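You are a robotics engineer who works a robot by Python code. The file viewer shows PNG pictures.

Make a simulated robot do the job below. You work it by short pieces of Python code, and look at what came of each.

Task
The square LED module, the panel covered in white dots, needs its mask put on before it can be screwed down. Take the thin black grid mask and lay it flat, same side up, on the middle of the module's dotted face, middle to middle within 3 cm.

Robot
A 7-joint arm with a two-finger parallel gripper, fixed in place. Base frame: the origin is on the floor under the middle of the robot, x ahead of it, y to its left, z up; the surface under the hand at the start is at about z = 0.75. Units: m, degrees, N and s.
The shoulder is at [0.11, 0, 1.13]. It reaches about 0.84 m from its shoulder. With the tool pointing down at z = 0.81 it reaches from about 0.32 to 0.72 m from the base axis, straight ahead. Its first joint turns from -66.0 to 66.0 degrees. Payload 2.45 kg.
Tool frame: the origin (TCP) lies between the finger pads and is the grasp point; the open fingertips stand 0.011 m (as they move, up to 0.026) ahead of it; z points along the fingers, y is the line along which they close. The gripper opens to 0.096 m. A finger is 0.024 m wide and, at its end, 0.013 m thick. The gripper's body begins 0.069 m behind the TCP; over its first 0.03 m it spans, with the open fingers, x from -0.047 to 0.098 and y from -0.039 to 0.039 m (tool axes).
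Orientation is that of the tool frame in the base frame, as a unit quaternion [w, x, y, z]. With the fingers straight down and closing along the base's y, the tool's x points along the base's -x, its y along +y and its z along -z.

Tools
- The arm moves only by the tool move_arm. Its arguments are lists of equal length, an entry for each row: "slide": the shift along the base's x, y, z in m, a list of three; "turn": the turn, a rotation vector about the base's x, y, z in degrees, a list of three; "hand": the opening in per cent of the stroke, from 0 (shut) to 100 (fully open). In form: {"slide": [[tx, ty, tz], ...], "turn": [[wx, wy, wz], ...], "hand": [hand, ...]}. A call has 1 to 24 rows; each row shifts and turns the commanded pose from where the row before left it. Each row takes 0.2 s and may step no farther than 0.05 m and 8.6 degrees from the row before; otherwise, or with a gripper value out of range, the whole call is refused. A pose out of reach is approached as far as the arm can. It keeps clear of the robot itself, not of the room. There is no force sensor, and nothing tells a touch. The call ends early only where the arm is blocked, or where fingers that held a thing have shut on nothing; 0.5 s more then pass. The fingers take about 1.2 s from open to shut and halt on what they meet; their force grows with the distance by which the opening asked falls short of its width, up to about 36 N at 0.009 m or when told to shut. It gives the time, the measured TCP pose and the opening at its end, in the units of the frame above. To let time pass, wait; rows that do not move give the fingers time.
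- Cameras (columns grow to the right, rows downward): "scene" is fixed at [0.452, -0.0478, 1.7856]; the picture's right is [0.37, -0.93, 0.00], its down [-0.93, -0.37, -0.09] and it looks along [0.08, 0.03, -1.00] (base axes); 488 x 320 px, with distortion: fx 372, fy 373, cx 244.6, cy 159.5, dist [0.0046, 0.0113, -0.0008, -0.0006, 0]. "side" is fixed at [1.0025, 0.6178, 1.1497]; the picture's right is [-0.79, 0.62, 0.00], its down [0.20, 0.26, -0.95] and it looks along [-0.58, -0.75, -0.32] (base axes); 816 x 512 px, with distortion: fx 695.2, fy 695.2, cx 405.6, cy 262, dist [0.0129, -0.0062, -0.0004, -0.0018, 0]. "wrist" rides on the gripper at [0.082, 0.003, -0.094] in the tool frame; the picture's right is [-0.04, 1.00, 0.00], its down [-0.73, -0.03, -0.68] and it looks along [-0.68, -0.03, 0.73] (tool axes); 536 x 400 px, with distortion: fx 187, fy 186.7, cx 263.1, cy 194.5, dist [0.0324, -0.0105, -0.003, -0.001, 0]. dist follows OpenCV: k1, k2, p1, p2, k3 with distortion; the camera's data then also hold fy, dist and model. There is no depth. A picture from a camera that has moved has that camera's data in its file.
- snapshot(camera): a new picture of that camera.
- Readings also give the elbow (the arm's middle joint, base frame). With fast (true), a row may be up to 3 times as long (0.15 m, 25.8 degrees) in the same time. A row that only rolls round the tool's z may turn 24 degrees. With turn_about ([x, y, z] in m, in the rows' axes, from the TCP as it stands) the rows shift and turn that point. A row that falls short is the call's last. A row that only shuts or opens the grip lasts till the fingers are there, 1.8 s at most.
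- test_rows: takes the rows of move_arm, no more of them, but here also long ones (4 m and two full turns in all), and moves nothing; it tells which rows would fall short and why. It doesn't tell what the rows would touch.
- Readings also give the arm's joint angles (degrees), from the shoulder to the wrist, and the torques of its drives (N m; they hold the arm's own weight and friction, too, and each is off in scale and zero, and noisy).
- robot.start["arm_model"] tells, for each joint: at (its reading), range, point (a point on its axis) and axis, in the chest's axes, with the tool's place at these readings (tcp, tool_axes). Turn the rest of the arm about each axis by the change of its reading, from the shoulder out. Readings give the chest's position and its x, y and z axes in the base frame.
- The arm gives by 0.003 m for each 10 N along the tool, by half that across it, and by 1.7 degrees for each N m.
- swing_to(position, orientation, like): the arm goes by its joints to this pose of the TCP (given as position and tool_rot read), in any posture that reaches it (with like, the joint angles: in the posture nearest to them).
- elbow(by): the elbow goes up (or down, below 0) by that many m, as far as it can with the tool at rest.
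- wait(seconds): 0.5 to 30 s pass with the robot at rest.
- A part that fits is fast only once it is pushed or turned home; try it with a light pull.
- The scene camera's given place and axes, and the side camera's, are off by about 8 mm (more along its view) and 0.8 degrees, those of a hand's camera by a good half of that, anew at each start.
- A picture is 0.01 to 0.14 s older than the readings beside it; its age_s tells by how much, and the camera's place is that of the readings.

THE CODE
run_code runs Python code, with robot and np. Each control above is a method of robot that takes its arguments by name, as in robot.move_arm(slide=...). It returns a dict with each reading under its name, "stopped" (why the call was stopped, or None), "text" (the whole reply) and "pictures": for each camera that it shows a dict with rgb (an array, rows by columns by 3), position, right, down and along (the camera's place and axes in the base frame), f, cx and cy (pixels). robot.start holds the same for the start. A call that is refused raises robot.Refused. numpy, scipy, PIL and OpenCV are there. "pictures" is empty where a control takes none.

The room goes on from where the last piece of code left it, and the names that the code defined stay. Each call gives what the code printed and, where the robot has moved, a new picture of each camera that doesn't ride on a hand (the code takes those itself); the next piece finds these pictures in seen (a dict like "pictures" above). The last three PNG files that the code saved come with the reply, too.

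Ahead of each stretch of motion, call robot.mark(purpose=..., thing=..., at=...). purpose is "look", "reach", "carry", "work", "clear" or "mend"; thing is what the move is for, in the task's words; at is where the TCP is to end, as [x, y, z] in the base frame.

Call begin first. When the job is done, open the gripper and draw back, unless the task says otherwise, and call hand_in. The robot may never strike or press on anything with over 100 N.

Request:
begin()

```text
The code runs in /workdir/runs/start0.
clock: 0.0
position: [0.3732, -0.3392, 0.9777]
tool_rot: [0.0, 0.001, 1.0, 0.0]
width: 0.0956
joint angles: [49.4, 33.0, -3.6, 102.3, 2.8, 44.7, -54.5]
joint torques: [0.55, -10.21, -0.46, -3.99, 0.01, 0.08, -0.05]
elbow: [0.2385, -0.1533, 1.3841]
chest position: [0.1093, 0.0005, 1.1297]
chest axes: [[1.0, 0.0002, 0.0], [-0.0002, 1.0, 0.0], [0.0, 0.0, 1.0]]
at 0 s; pictures: scene, side
```

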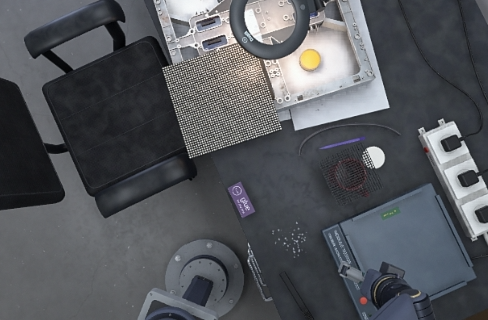

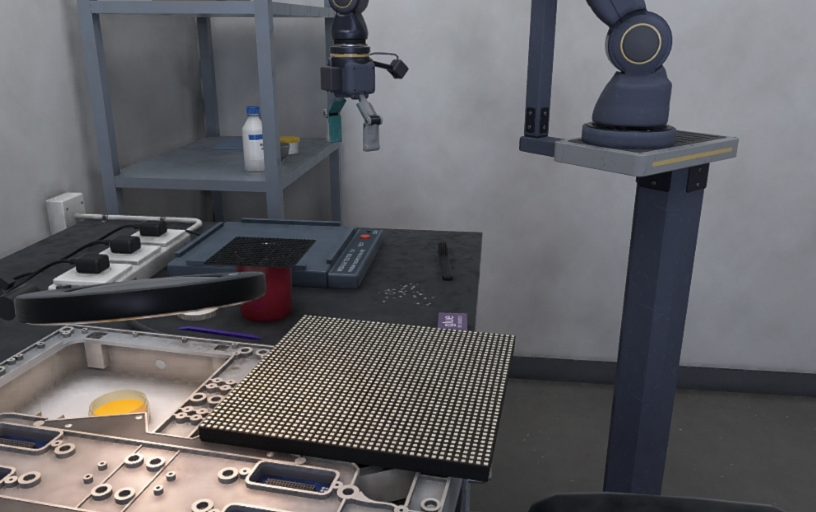

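```python
from PIL import Image
import cv2
print(robot.start.keys())
print(robot.start['arm_model'])
P={}
for c in ['scene','side','wrist']:
    r=robot.snapshot(camera=c)
    P[c]=r['pictures'][c]
    print(c,{k:v for k,v in P[c].items() if k!='rgb'})
def up(img,name,box=None,s=3):
    a=np.asarray(img).astype(np.uint8)
    if box: a=a[box[1]:box[3],box[0]:box[2]]
    Image.fromarray(cv2.resize(a,None,fx=s,fy=s,interpolation=cv2.INTER_CUBIC)).save(name)
up(P['scene']['rgb'],'a.png',s=3)
up(P['side']['rgb'],'b.png',s=2)
up(P['wrist']['rgb'],'c.png',s=2.5)
```

```text
dict_keys(['stopped', 'text', 'clock', 'position', 'tool_rot', 'width', 'joint angles', 'joint torques', 'elbow', 'chest position', 'chest axes', 'pictures', 'arm_model'])
{'at': [49.42, 32.99, -3.64, 102.35, 2.82, 44.72, -54.48], 'range': [[-64.0, 64.0], [-84.0, 118.0], [-147.0, 147.0], [2.0, 147.0], [-164.0, 164.0], [-115.0, 115.0], [-172.0, 172.0]], 'point': [[0.0, 0.0, -0.116], [0.0, 0.0, 0.0], [0.0343, -0.04, 0.0811], [0.128, -0.1521, 0.2553], [0.1795, -0.2219, 0.2072], [0.2623, -0.3379, 0.0635], [0.2624, -0.3379, -0.0015]], 'axis': [[0.0, 0.0, -1.0], [0.7595, 0.6506, 0.0], [0.3542, -0.4135, 0.8388], [0.7925, 0.6088, -0.0345], [0.4092, -0.5729, -0.7101], [0.8138, 0.5812, 0.0001], [0.0004, -0.0004, -1.0]], 'slides': [False, False, False, False, False, False, False], 'tcp': [0.2624, -0.338, -0.1531], 'tool_axes': [[-1.0, -0.0002, -0.0004], [-0.0002, 1.0, -0.0004], [0.0004, -0.0004, -1.0]]}
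scene {'position': array([ 0.452 , -0.0478,  1.7856]), 'right': array([ 0.3679, -0.9299,  0.    ]), 'down': array([-0.9263, -0.3665, -0.0871]), 'along': array([ 0.081 ,  0.0321, -0.9962]), 'f': 372.0, 'cx': 244.6, 'cy': 159.5, 'fy': 373.0, 'dist': array([ 0.0046,  0.0113, -0.0008, -0.0006,  0.    ]), 'model': 'radial', 'age_s': 0.079}
side {'position': array([1.0025, 0.6178, 1.1497]), 'right': array([-0.7882,  0.6155,  0.    ]), 'down': array([ 0.1995,  0.2555, -0.946 ]), 'along': array([-0.5822, -0.7456, -0.3242]), 'f': 695.2, 'cx': 405.6, 'cy': 262.0, 'fy': 695.2, 'dist': array([ 0.0129, -0.0062, -0.0004, -0.0018,  0.    ]), 'model': 'radial', 'age_s': 0.039}
wrist {'position': array([ 0.2909, -0.3344,  1.0693]), 'right': array([ 3.950e-02,  9.992e-01, -2.000e-04]), 'down': array([ 0.7331, -0.0288,  0.6795]), 'along': array([ 0.6789, -0.027 , -0.7337]), 'f': 187.0, 'cx': 263.1, 'cy': 194.5, 'fy': 186.7, 'dist': array([ 0.0324, -0.0105, -0.003 , -0.001 ,  0.    ]), 'model': 'radial', 'age_s': 0.048}
at 0 s; pictures: a.png, b.png, c.png
```

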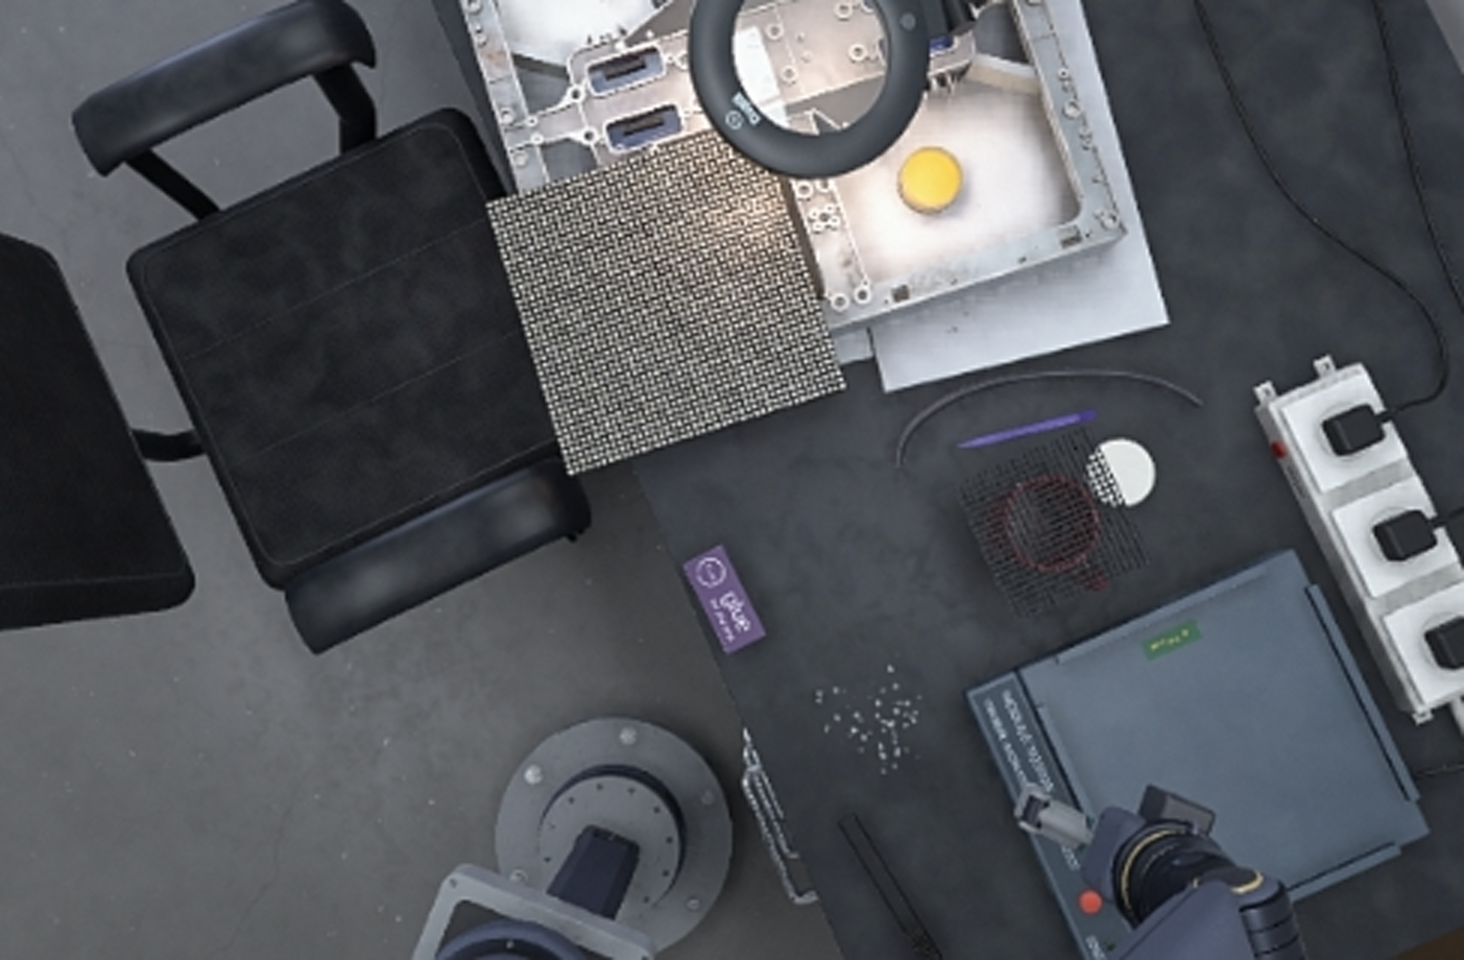

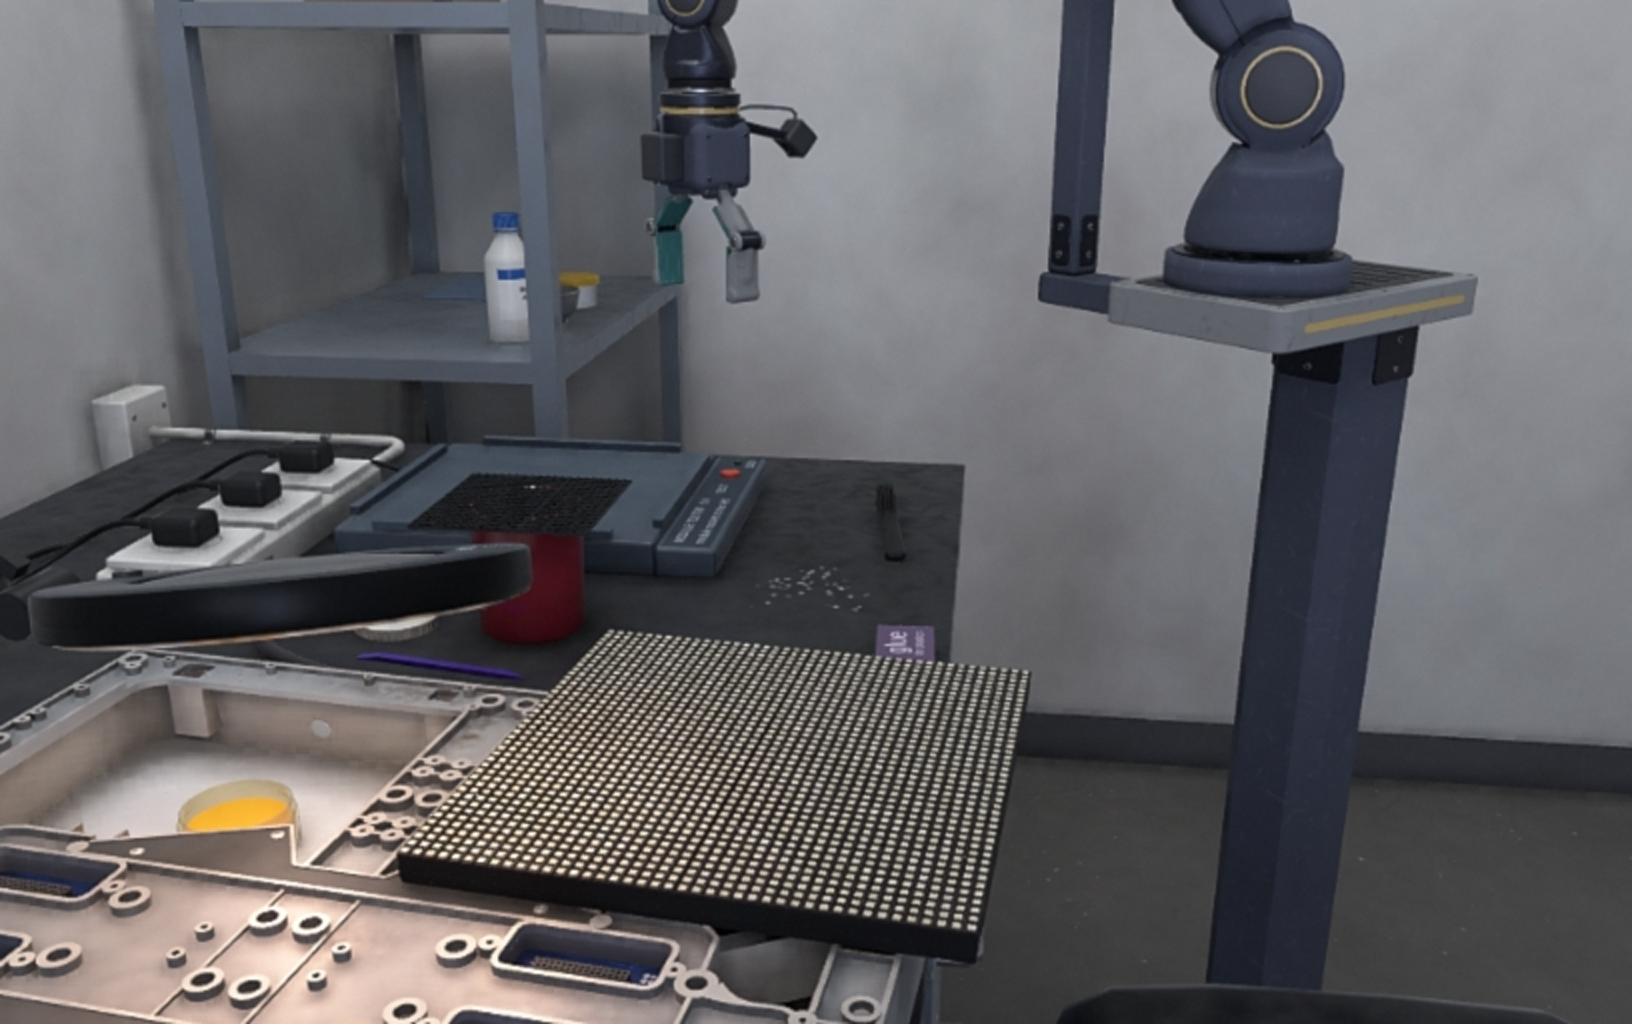

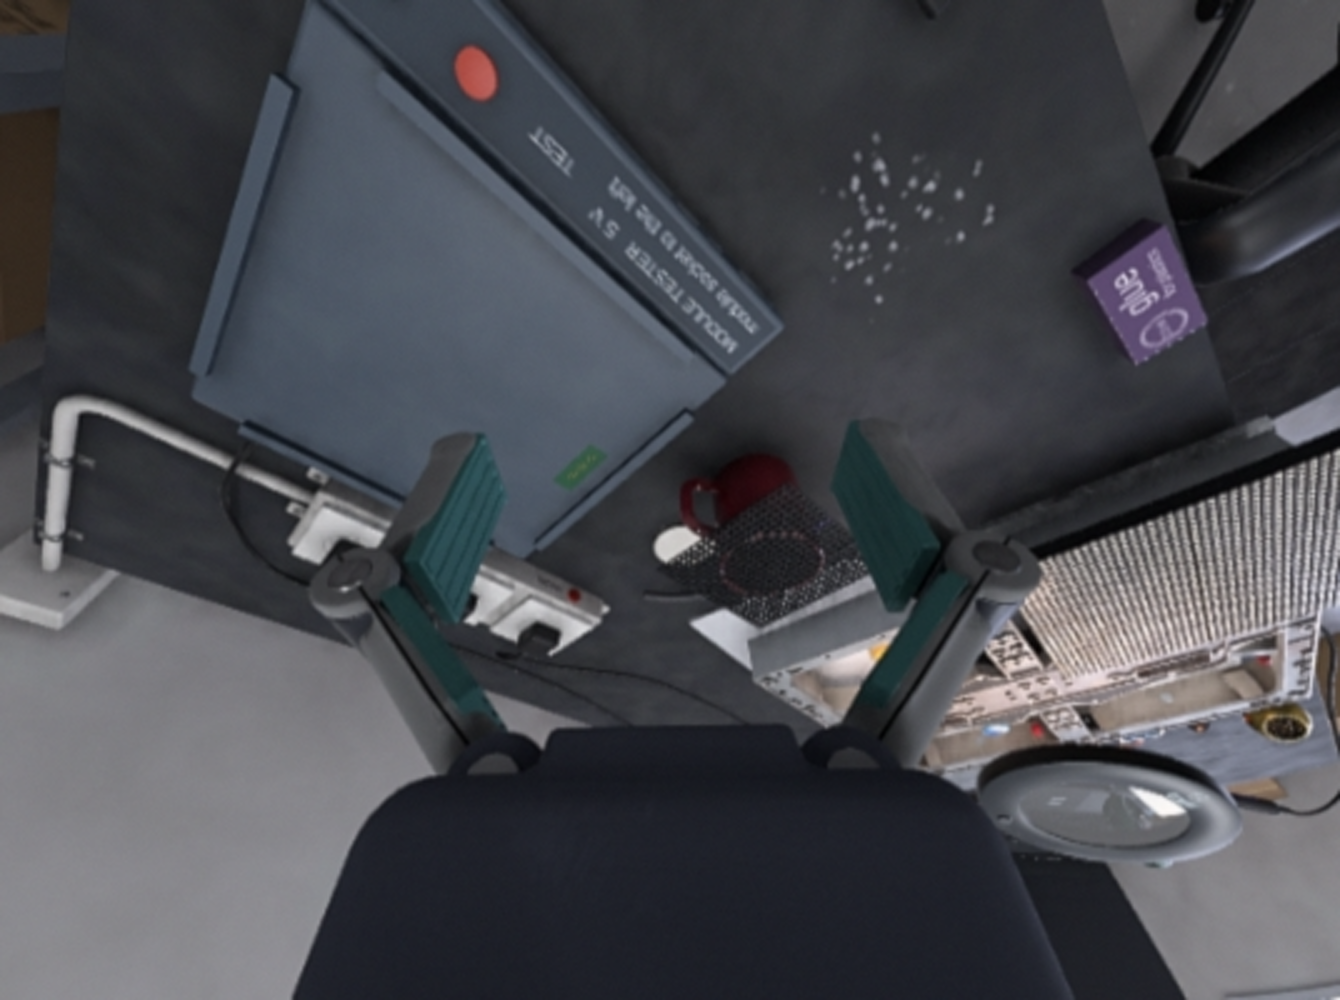

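```python
def upg(img,name,box,s,gam=0.6,grid=10):
    a=np.asarray(img).astype(np.float32)[box[1]:box[3],box[0]:box[2]]
    a=(255*(a/255)**gam).clip(0,255).astype(np.uint8)
    a=cv2.resize(a,None,fx=s,fy=s,interpolation=cv2.INTER_CUBIC).copy()
    for x in range((box[0]//grid+1)*grid,box[2],grid):
        X=int((x-box[0]+0.5)*s); cv2.line(a,(X,0),(X,8),(255,255,0),1); cv2.putText(a,str(x),(X-12,22),0,0.4,(255,255,0),1)
    for y in range((box[1]//grid+1)*grid,box[3],grid):
        Y=int((y-box[1]+0.5)*s); cv2.line(a,(0,Y),(8,Y),(255,255,0),1); cv2.putText(a,str(y),(10,Y+4),0,0.4,(255,255,0),1)
    Image.fromarray(a).save(name)
def avg(c,n=6):
    L=[robot.snapshot(camera=c)['pictures'][c] for i in range(n)]
    d=dict(L[0]); d['rgb']=np.mean([l['rgb'].astype(np.float32) for l in L],0); return d
for c in ['scene','side','wrist']: P[c]=avg(c)
upg(P['scene']['rgb'],'a.png',(305,125,400,220),11)
upg(P['side']['rgb'],'b.png',(190,220,335,330),9)
upg(P['wrist']['rgb'],'c.png',(250,170,370,270),10)
```

```text
at 0 s; pictures: a.png, b.png, c.png
```

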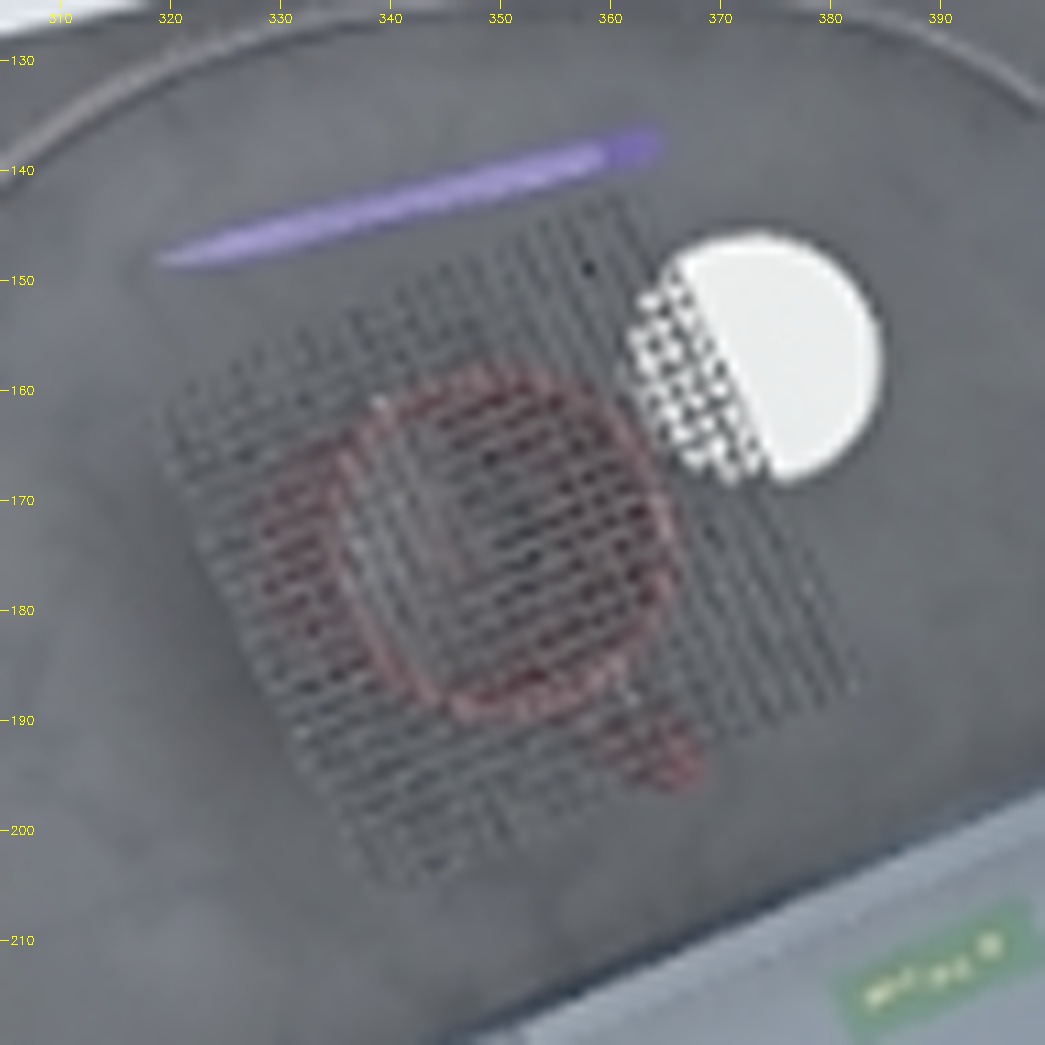

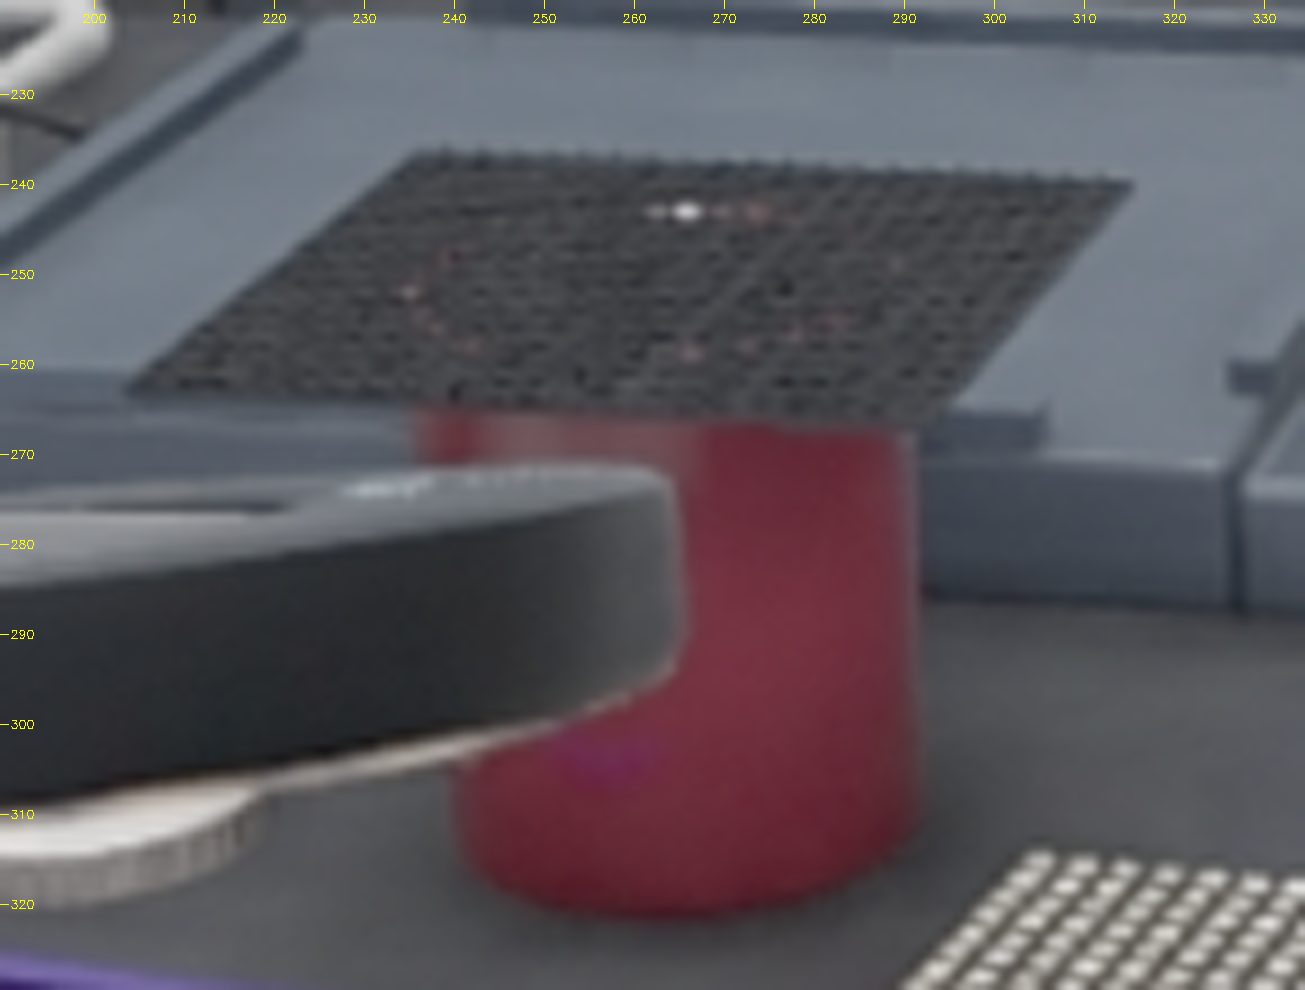

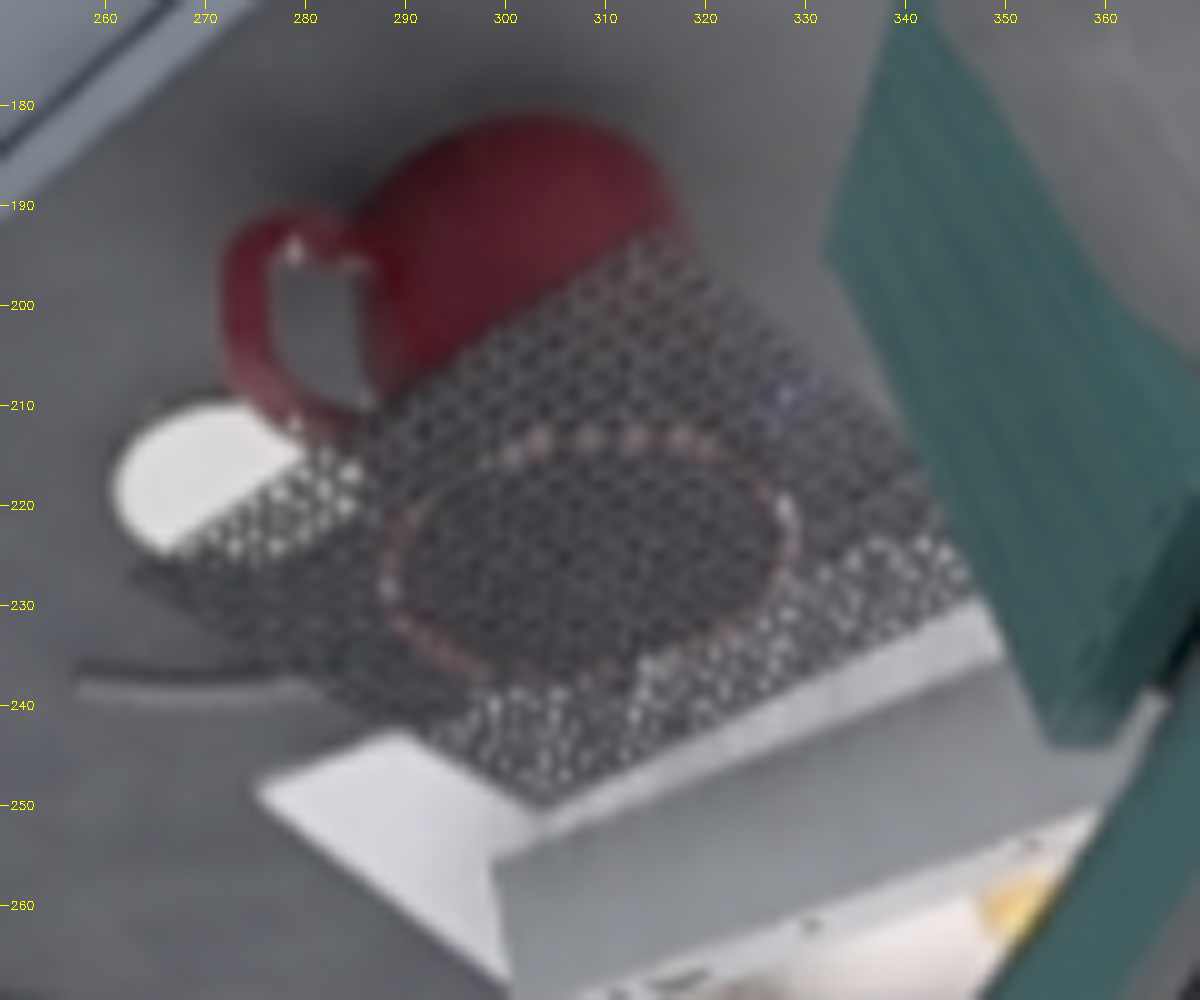

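```python
np.set_printoptions(precision=4,suppress=True)
def KD(p): return np.array([[p['f'],0,p['cx']],[0,p['fy'],p['cy']],[0,0,1.]]),np.array(p['dist'],float)
def RM(p): return np.array([p['right'],p['down'],p['along']],float).T
def ray(p,uv):
    K,D=KD(p); n=cv2.undistortPoints(np.array([[uv]],float),K,D)[0,0]
    d=RM(p)@np.array([n[0],n[1],1]); return np.array(p['position'],float),d/np.linalg.norm(d)
def proj(p,X):
    K,D=KD(p); X=np.atleast_2d(X); Xc=(X-p['position'])@RM(p)
    return cv2.projectPoints(Xc,np.zeros(3),np.zeros(3),K,D)[0][:,0]
def tri(obs):
    A=np.zeros((3,3));b=np.zeros(3)
    for p,uv in obs:
        o,d=ray(p,uv);M=np.eye(3)-np.outer(d,d);A+=M;b+=M@o
    X=np.linalg.solve(A,b); return X,[np.round(proj(p,X)[0]-uv,1) for p,uv in obs]
def onz(p,uv,z):
    o,d=ray(p,uv);return o+d*(z-o[2])/d[2]
S,D_,W=P['scene'],P['side'],P['wrist']
mk={'nearR(-x,-y)':[(S,(339.3,206.5)),(D_,(315.7,239.8)),(W,(315.5,191.8))],
'farR(+x,-y)':[(S,(383,187)),(D_,(235.5,236.2)),(W,(262,227))],
'farL':[(S,(361.5,141.5)),(D_,(203,263.3)),(W,(304,251))],
'nearL':[(S,(318,161)),(D_,(292,267.5))]}
for k,o in mk.items(): print(k,tri(o), tri(o[:2])[0])
md={'A':[(S,(189,157.5)),(D_,(515.5,335))],'B':[(S,(281.7,128.7)),(D_,(304,314.5))],'D':[(S,(162,67.5)),(D_,(490,466))]}
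for k,o in md.items(): print(k,tri(o))
print('tester btn',tri([(S,(363,300.3)),(D_,(365,236)),(W,(190.3,28.8))]))
upg(P['scene']['rgb'],'a.png',(150,0,330,170),7,1)
upg(P['side']['rgb'],'b.png',(180,295,540,500),4,1,20)
```

```text
nearR(-x,-y) (array([ 0.4967, -0.2667,  0.845 ]), [array([-7.1,  1.2]), array([-6.5, -3.4]), array([-5.5,  0.5])]) [ 0.4955 -0.2758  0.8393]
farR(+x,-y) (array([ 0.5848, -0.3548,  0.8451]), [array([-5.8,  0.9]), array([-5.8, -2.7]), array([-3.4,  0.1])]) [ 0.5834 -0.363   0.841 ]
farL (array([ 0.6731, -0.2649,  0.8458]), [array([-5.7,  0.9]), array([-5.9, -4.1]), array([-3.3, -0.5])]) [ 0.6725 -0.2737  0.8399]
nearL (array([ 0.5845, -0.1867,  0.8383]), [array([-3.7,  2.7]), array([-8.6, -1.3])]) [ 0.5845 -0.1867  0.8383]
A (array([0.4753, 0.1272, 0.819 ]), [array([-3.5,  1.4]), array([-8.8,  0.4])])
B (array([ 0.6325, -0.0717,  0.8202]), [array([-3.3,  2.4]), array([-8.9, -1.1])])
D (array([0.6705, 0.2847, 0.8196]), [array([-3.5,  1.4]), array([-12.6,  -0. ])])
tester btn (array([ 0.2967, -0.4279,  0.7726]), [array([-6.4, -0. ]), array([-5.7, -1.2]), array([-7.2, -1.4])])
at 0 s; pictures: a.png, b.png
```

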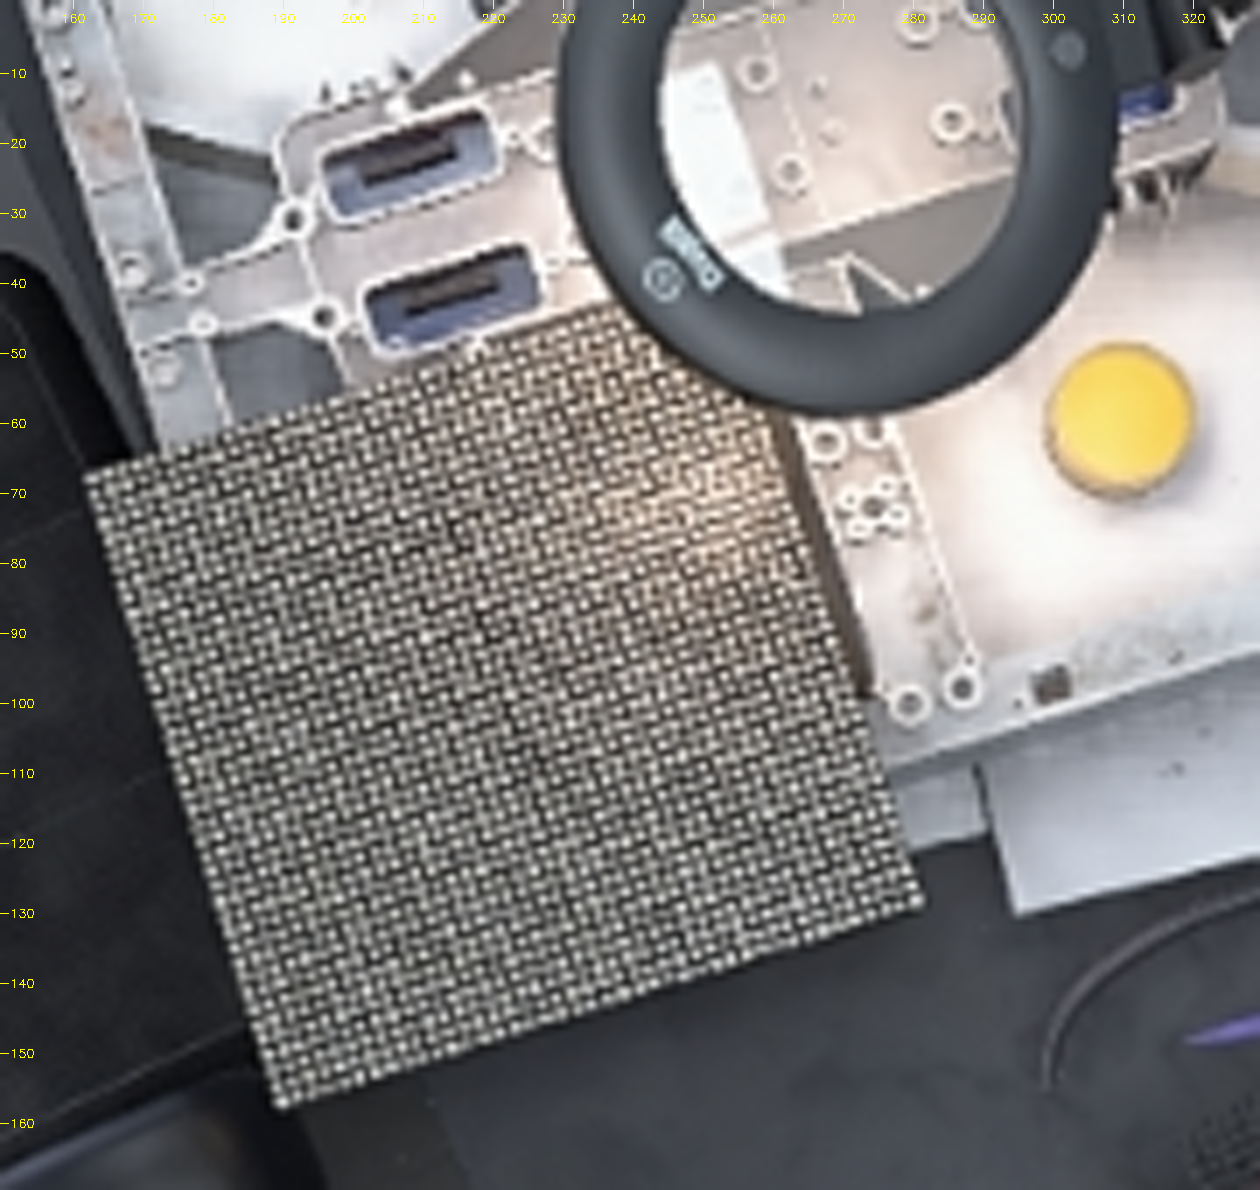

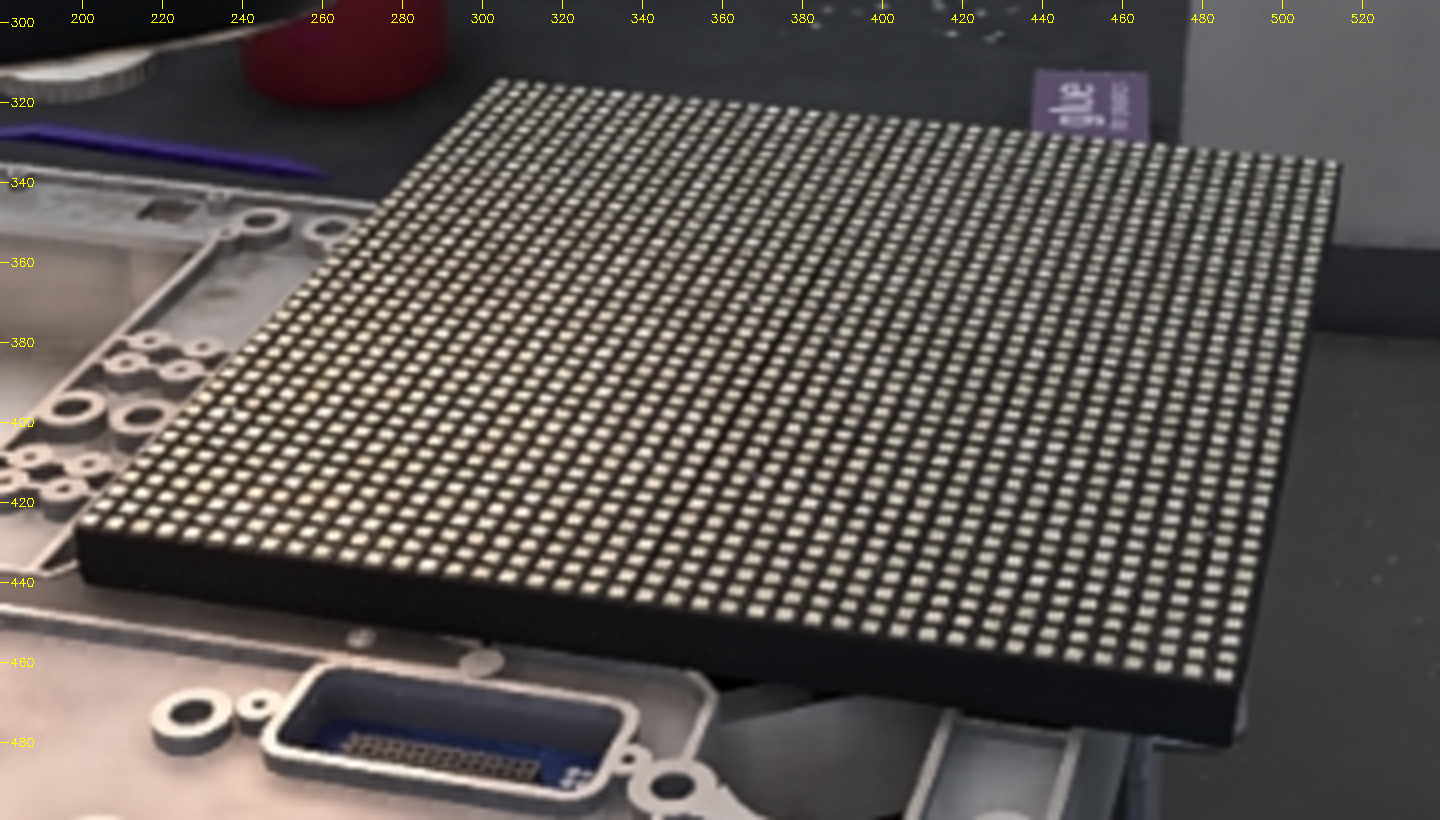

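```python
upg(P['side']['rgb'],'a.png',(305,0,425,160),7,0.8)
upg(P['scene']['rgb'],'b.png',(215,170,488,320),5,0.8)
upg(P['side']['rgb'],'c.png',(150,200,500,340),4,0.7,20)
```

```text
at 0 s; pictures: a.png, b.png, c.png
```

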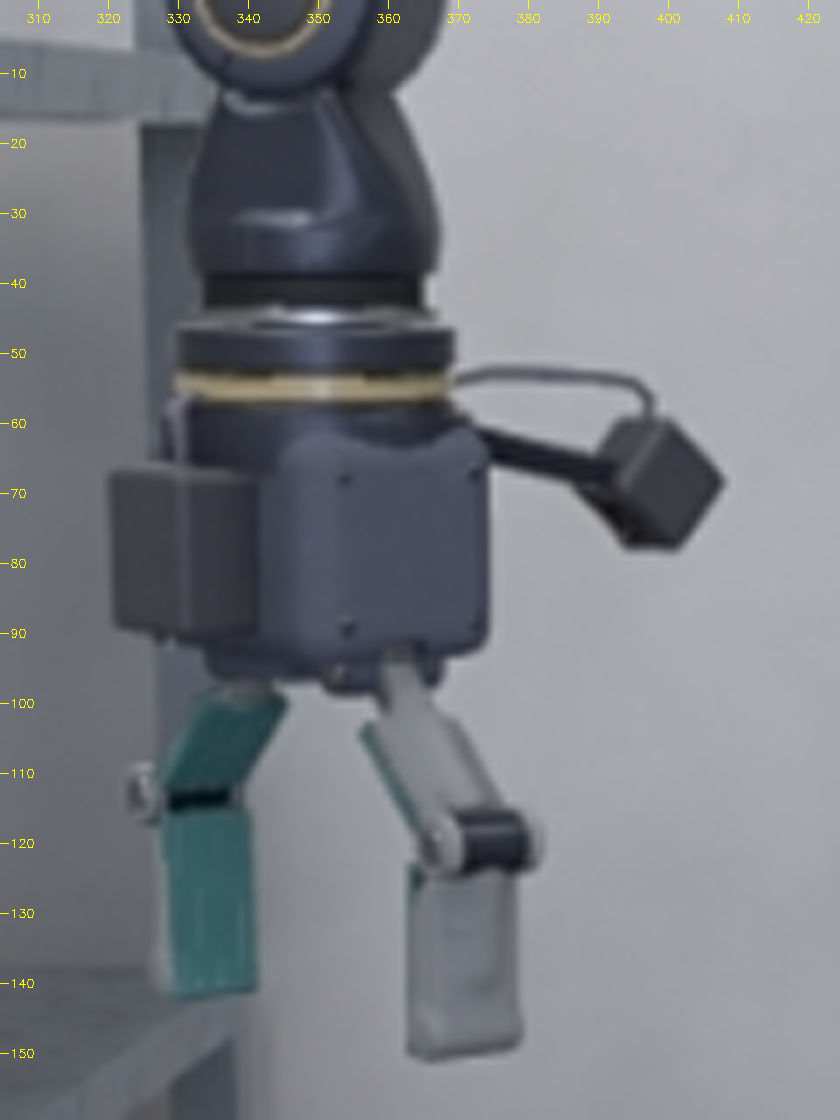

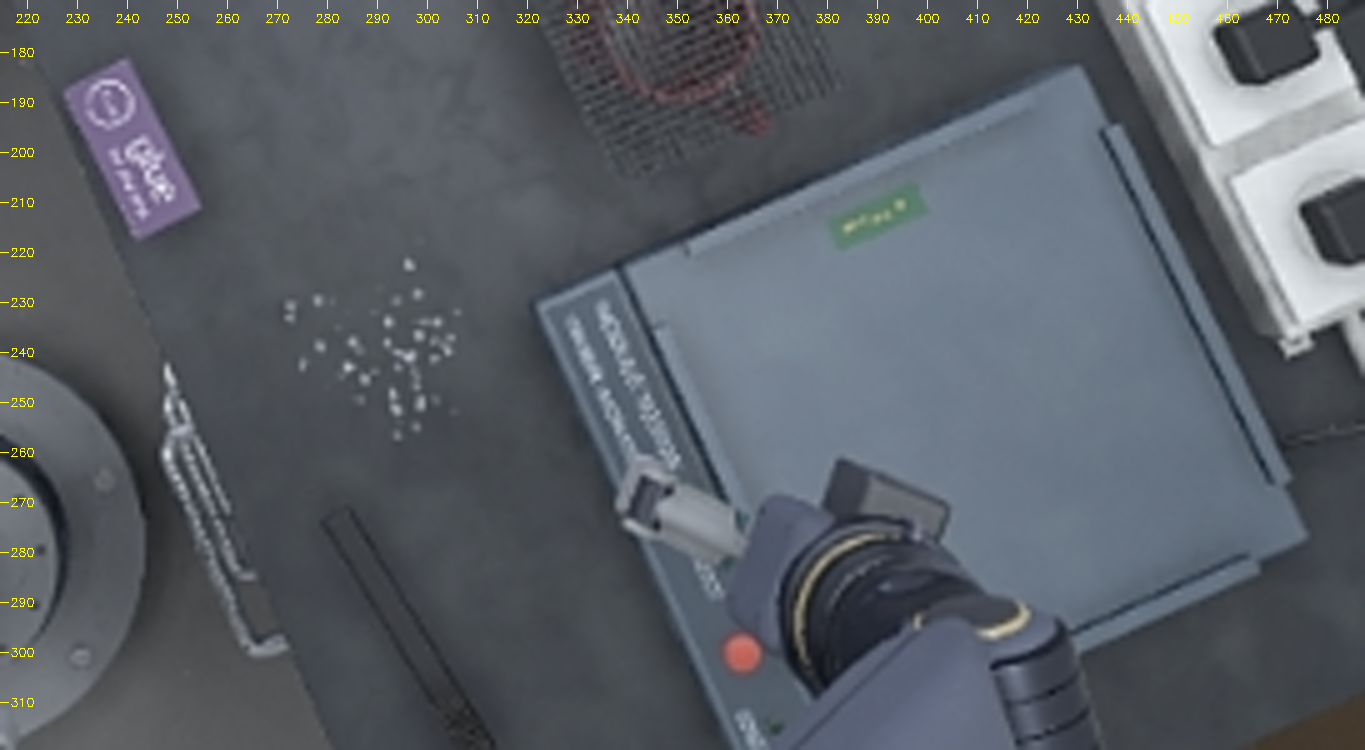

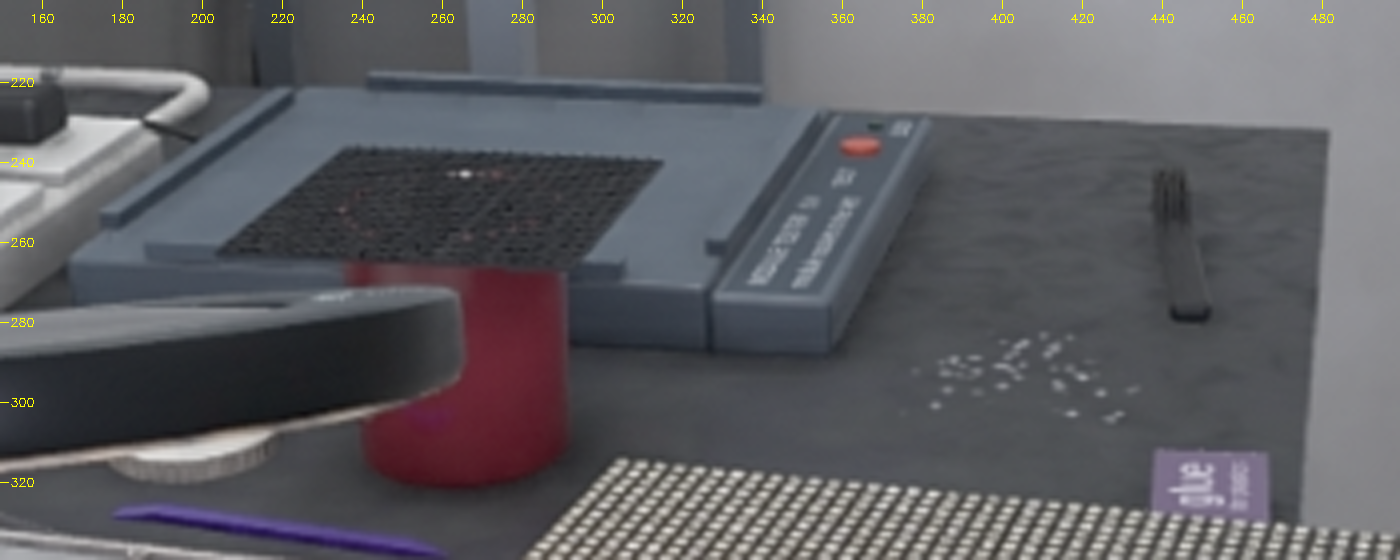

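```python
upg(P['wrist']['rgb'],'a.png',(60,0,330,280),4,0.8,20)
upg(P['wrist']['rgb'],'b.png',(280,40,536,360),4,0.8,20)
upg(P['side']['rgb'],'c.png',(0,200,320,460),4,0.7,20)
```

```text
at 0 s; pictures: a.png, b.png, c.png
```

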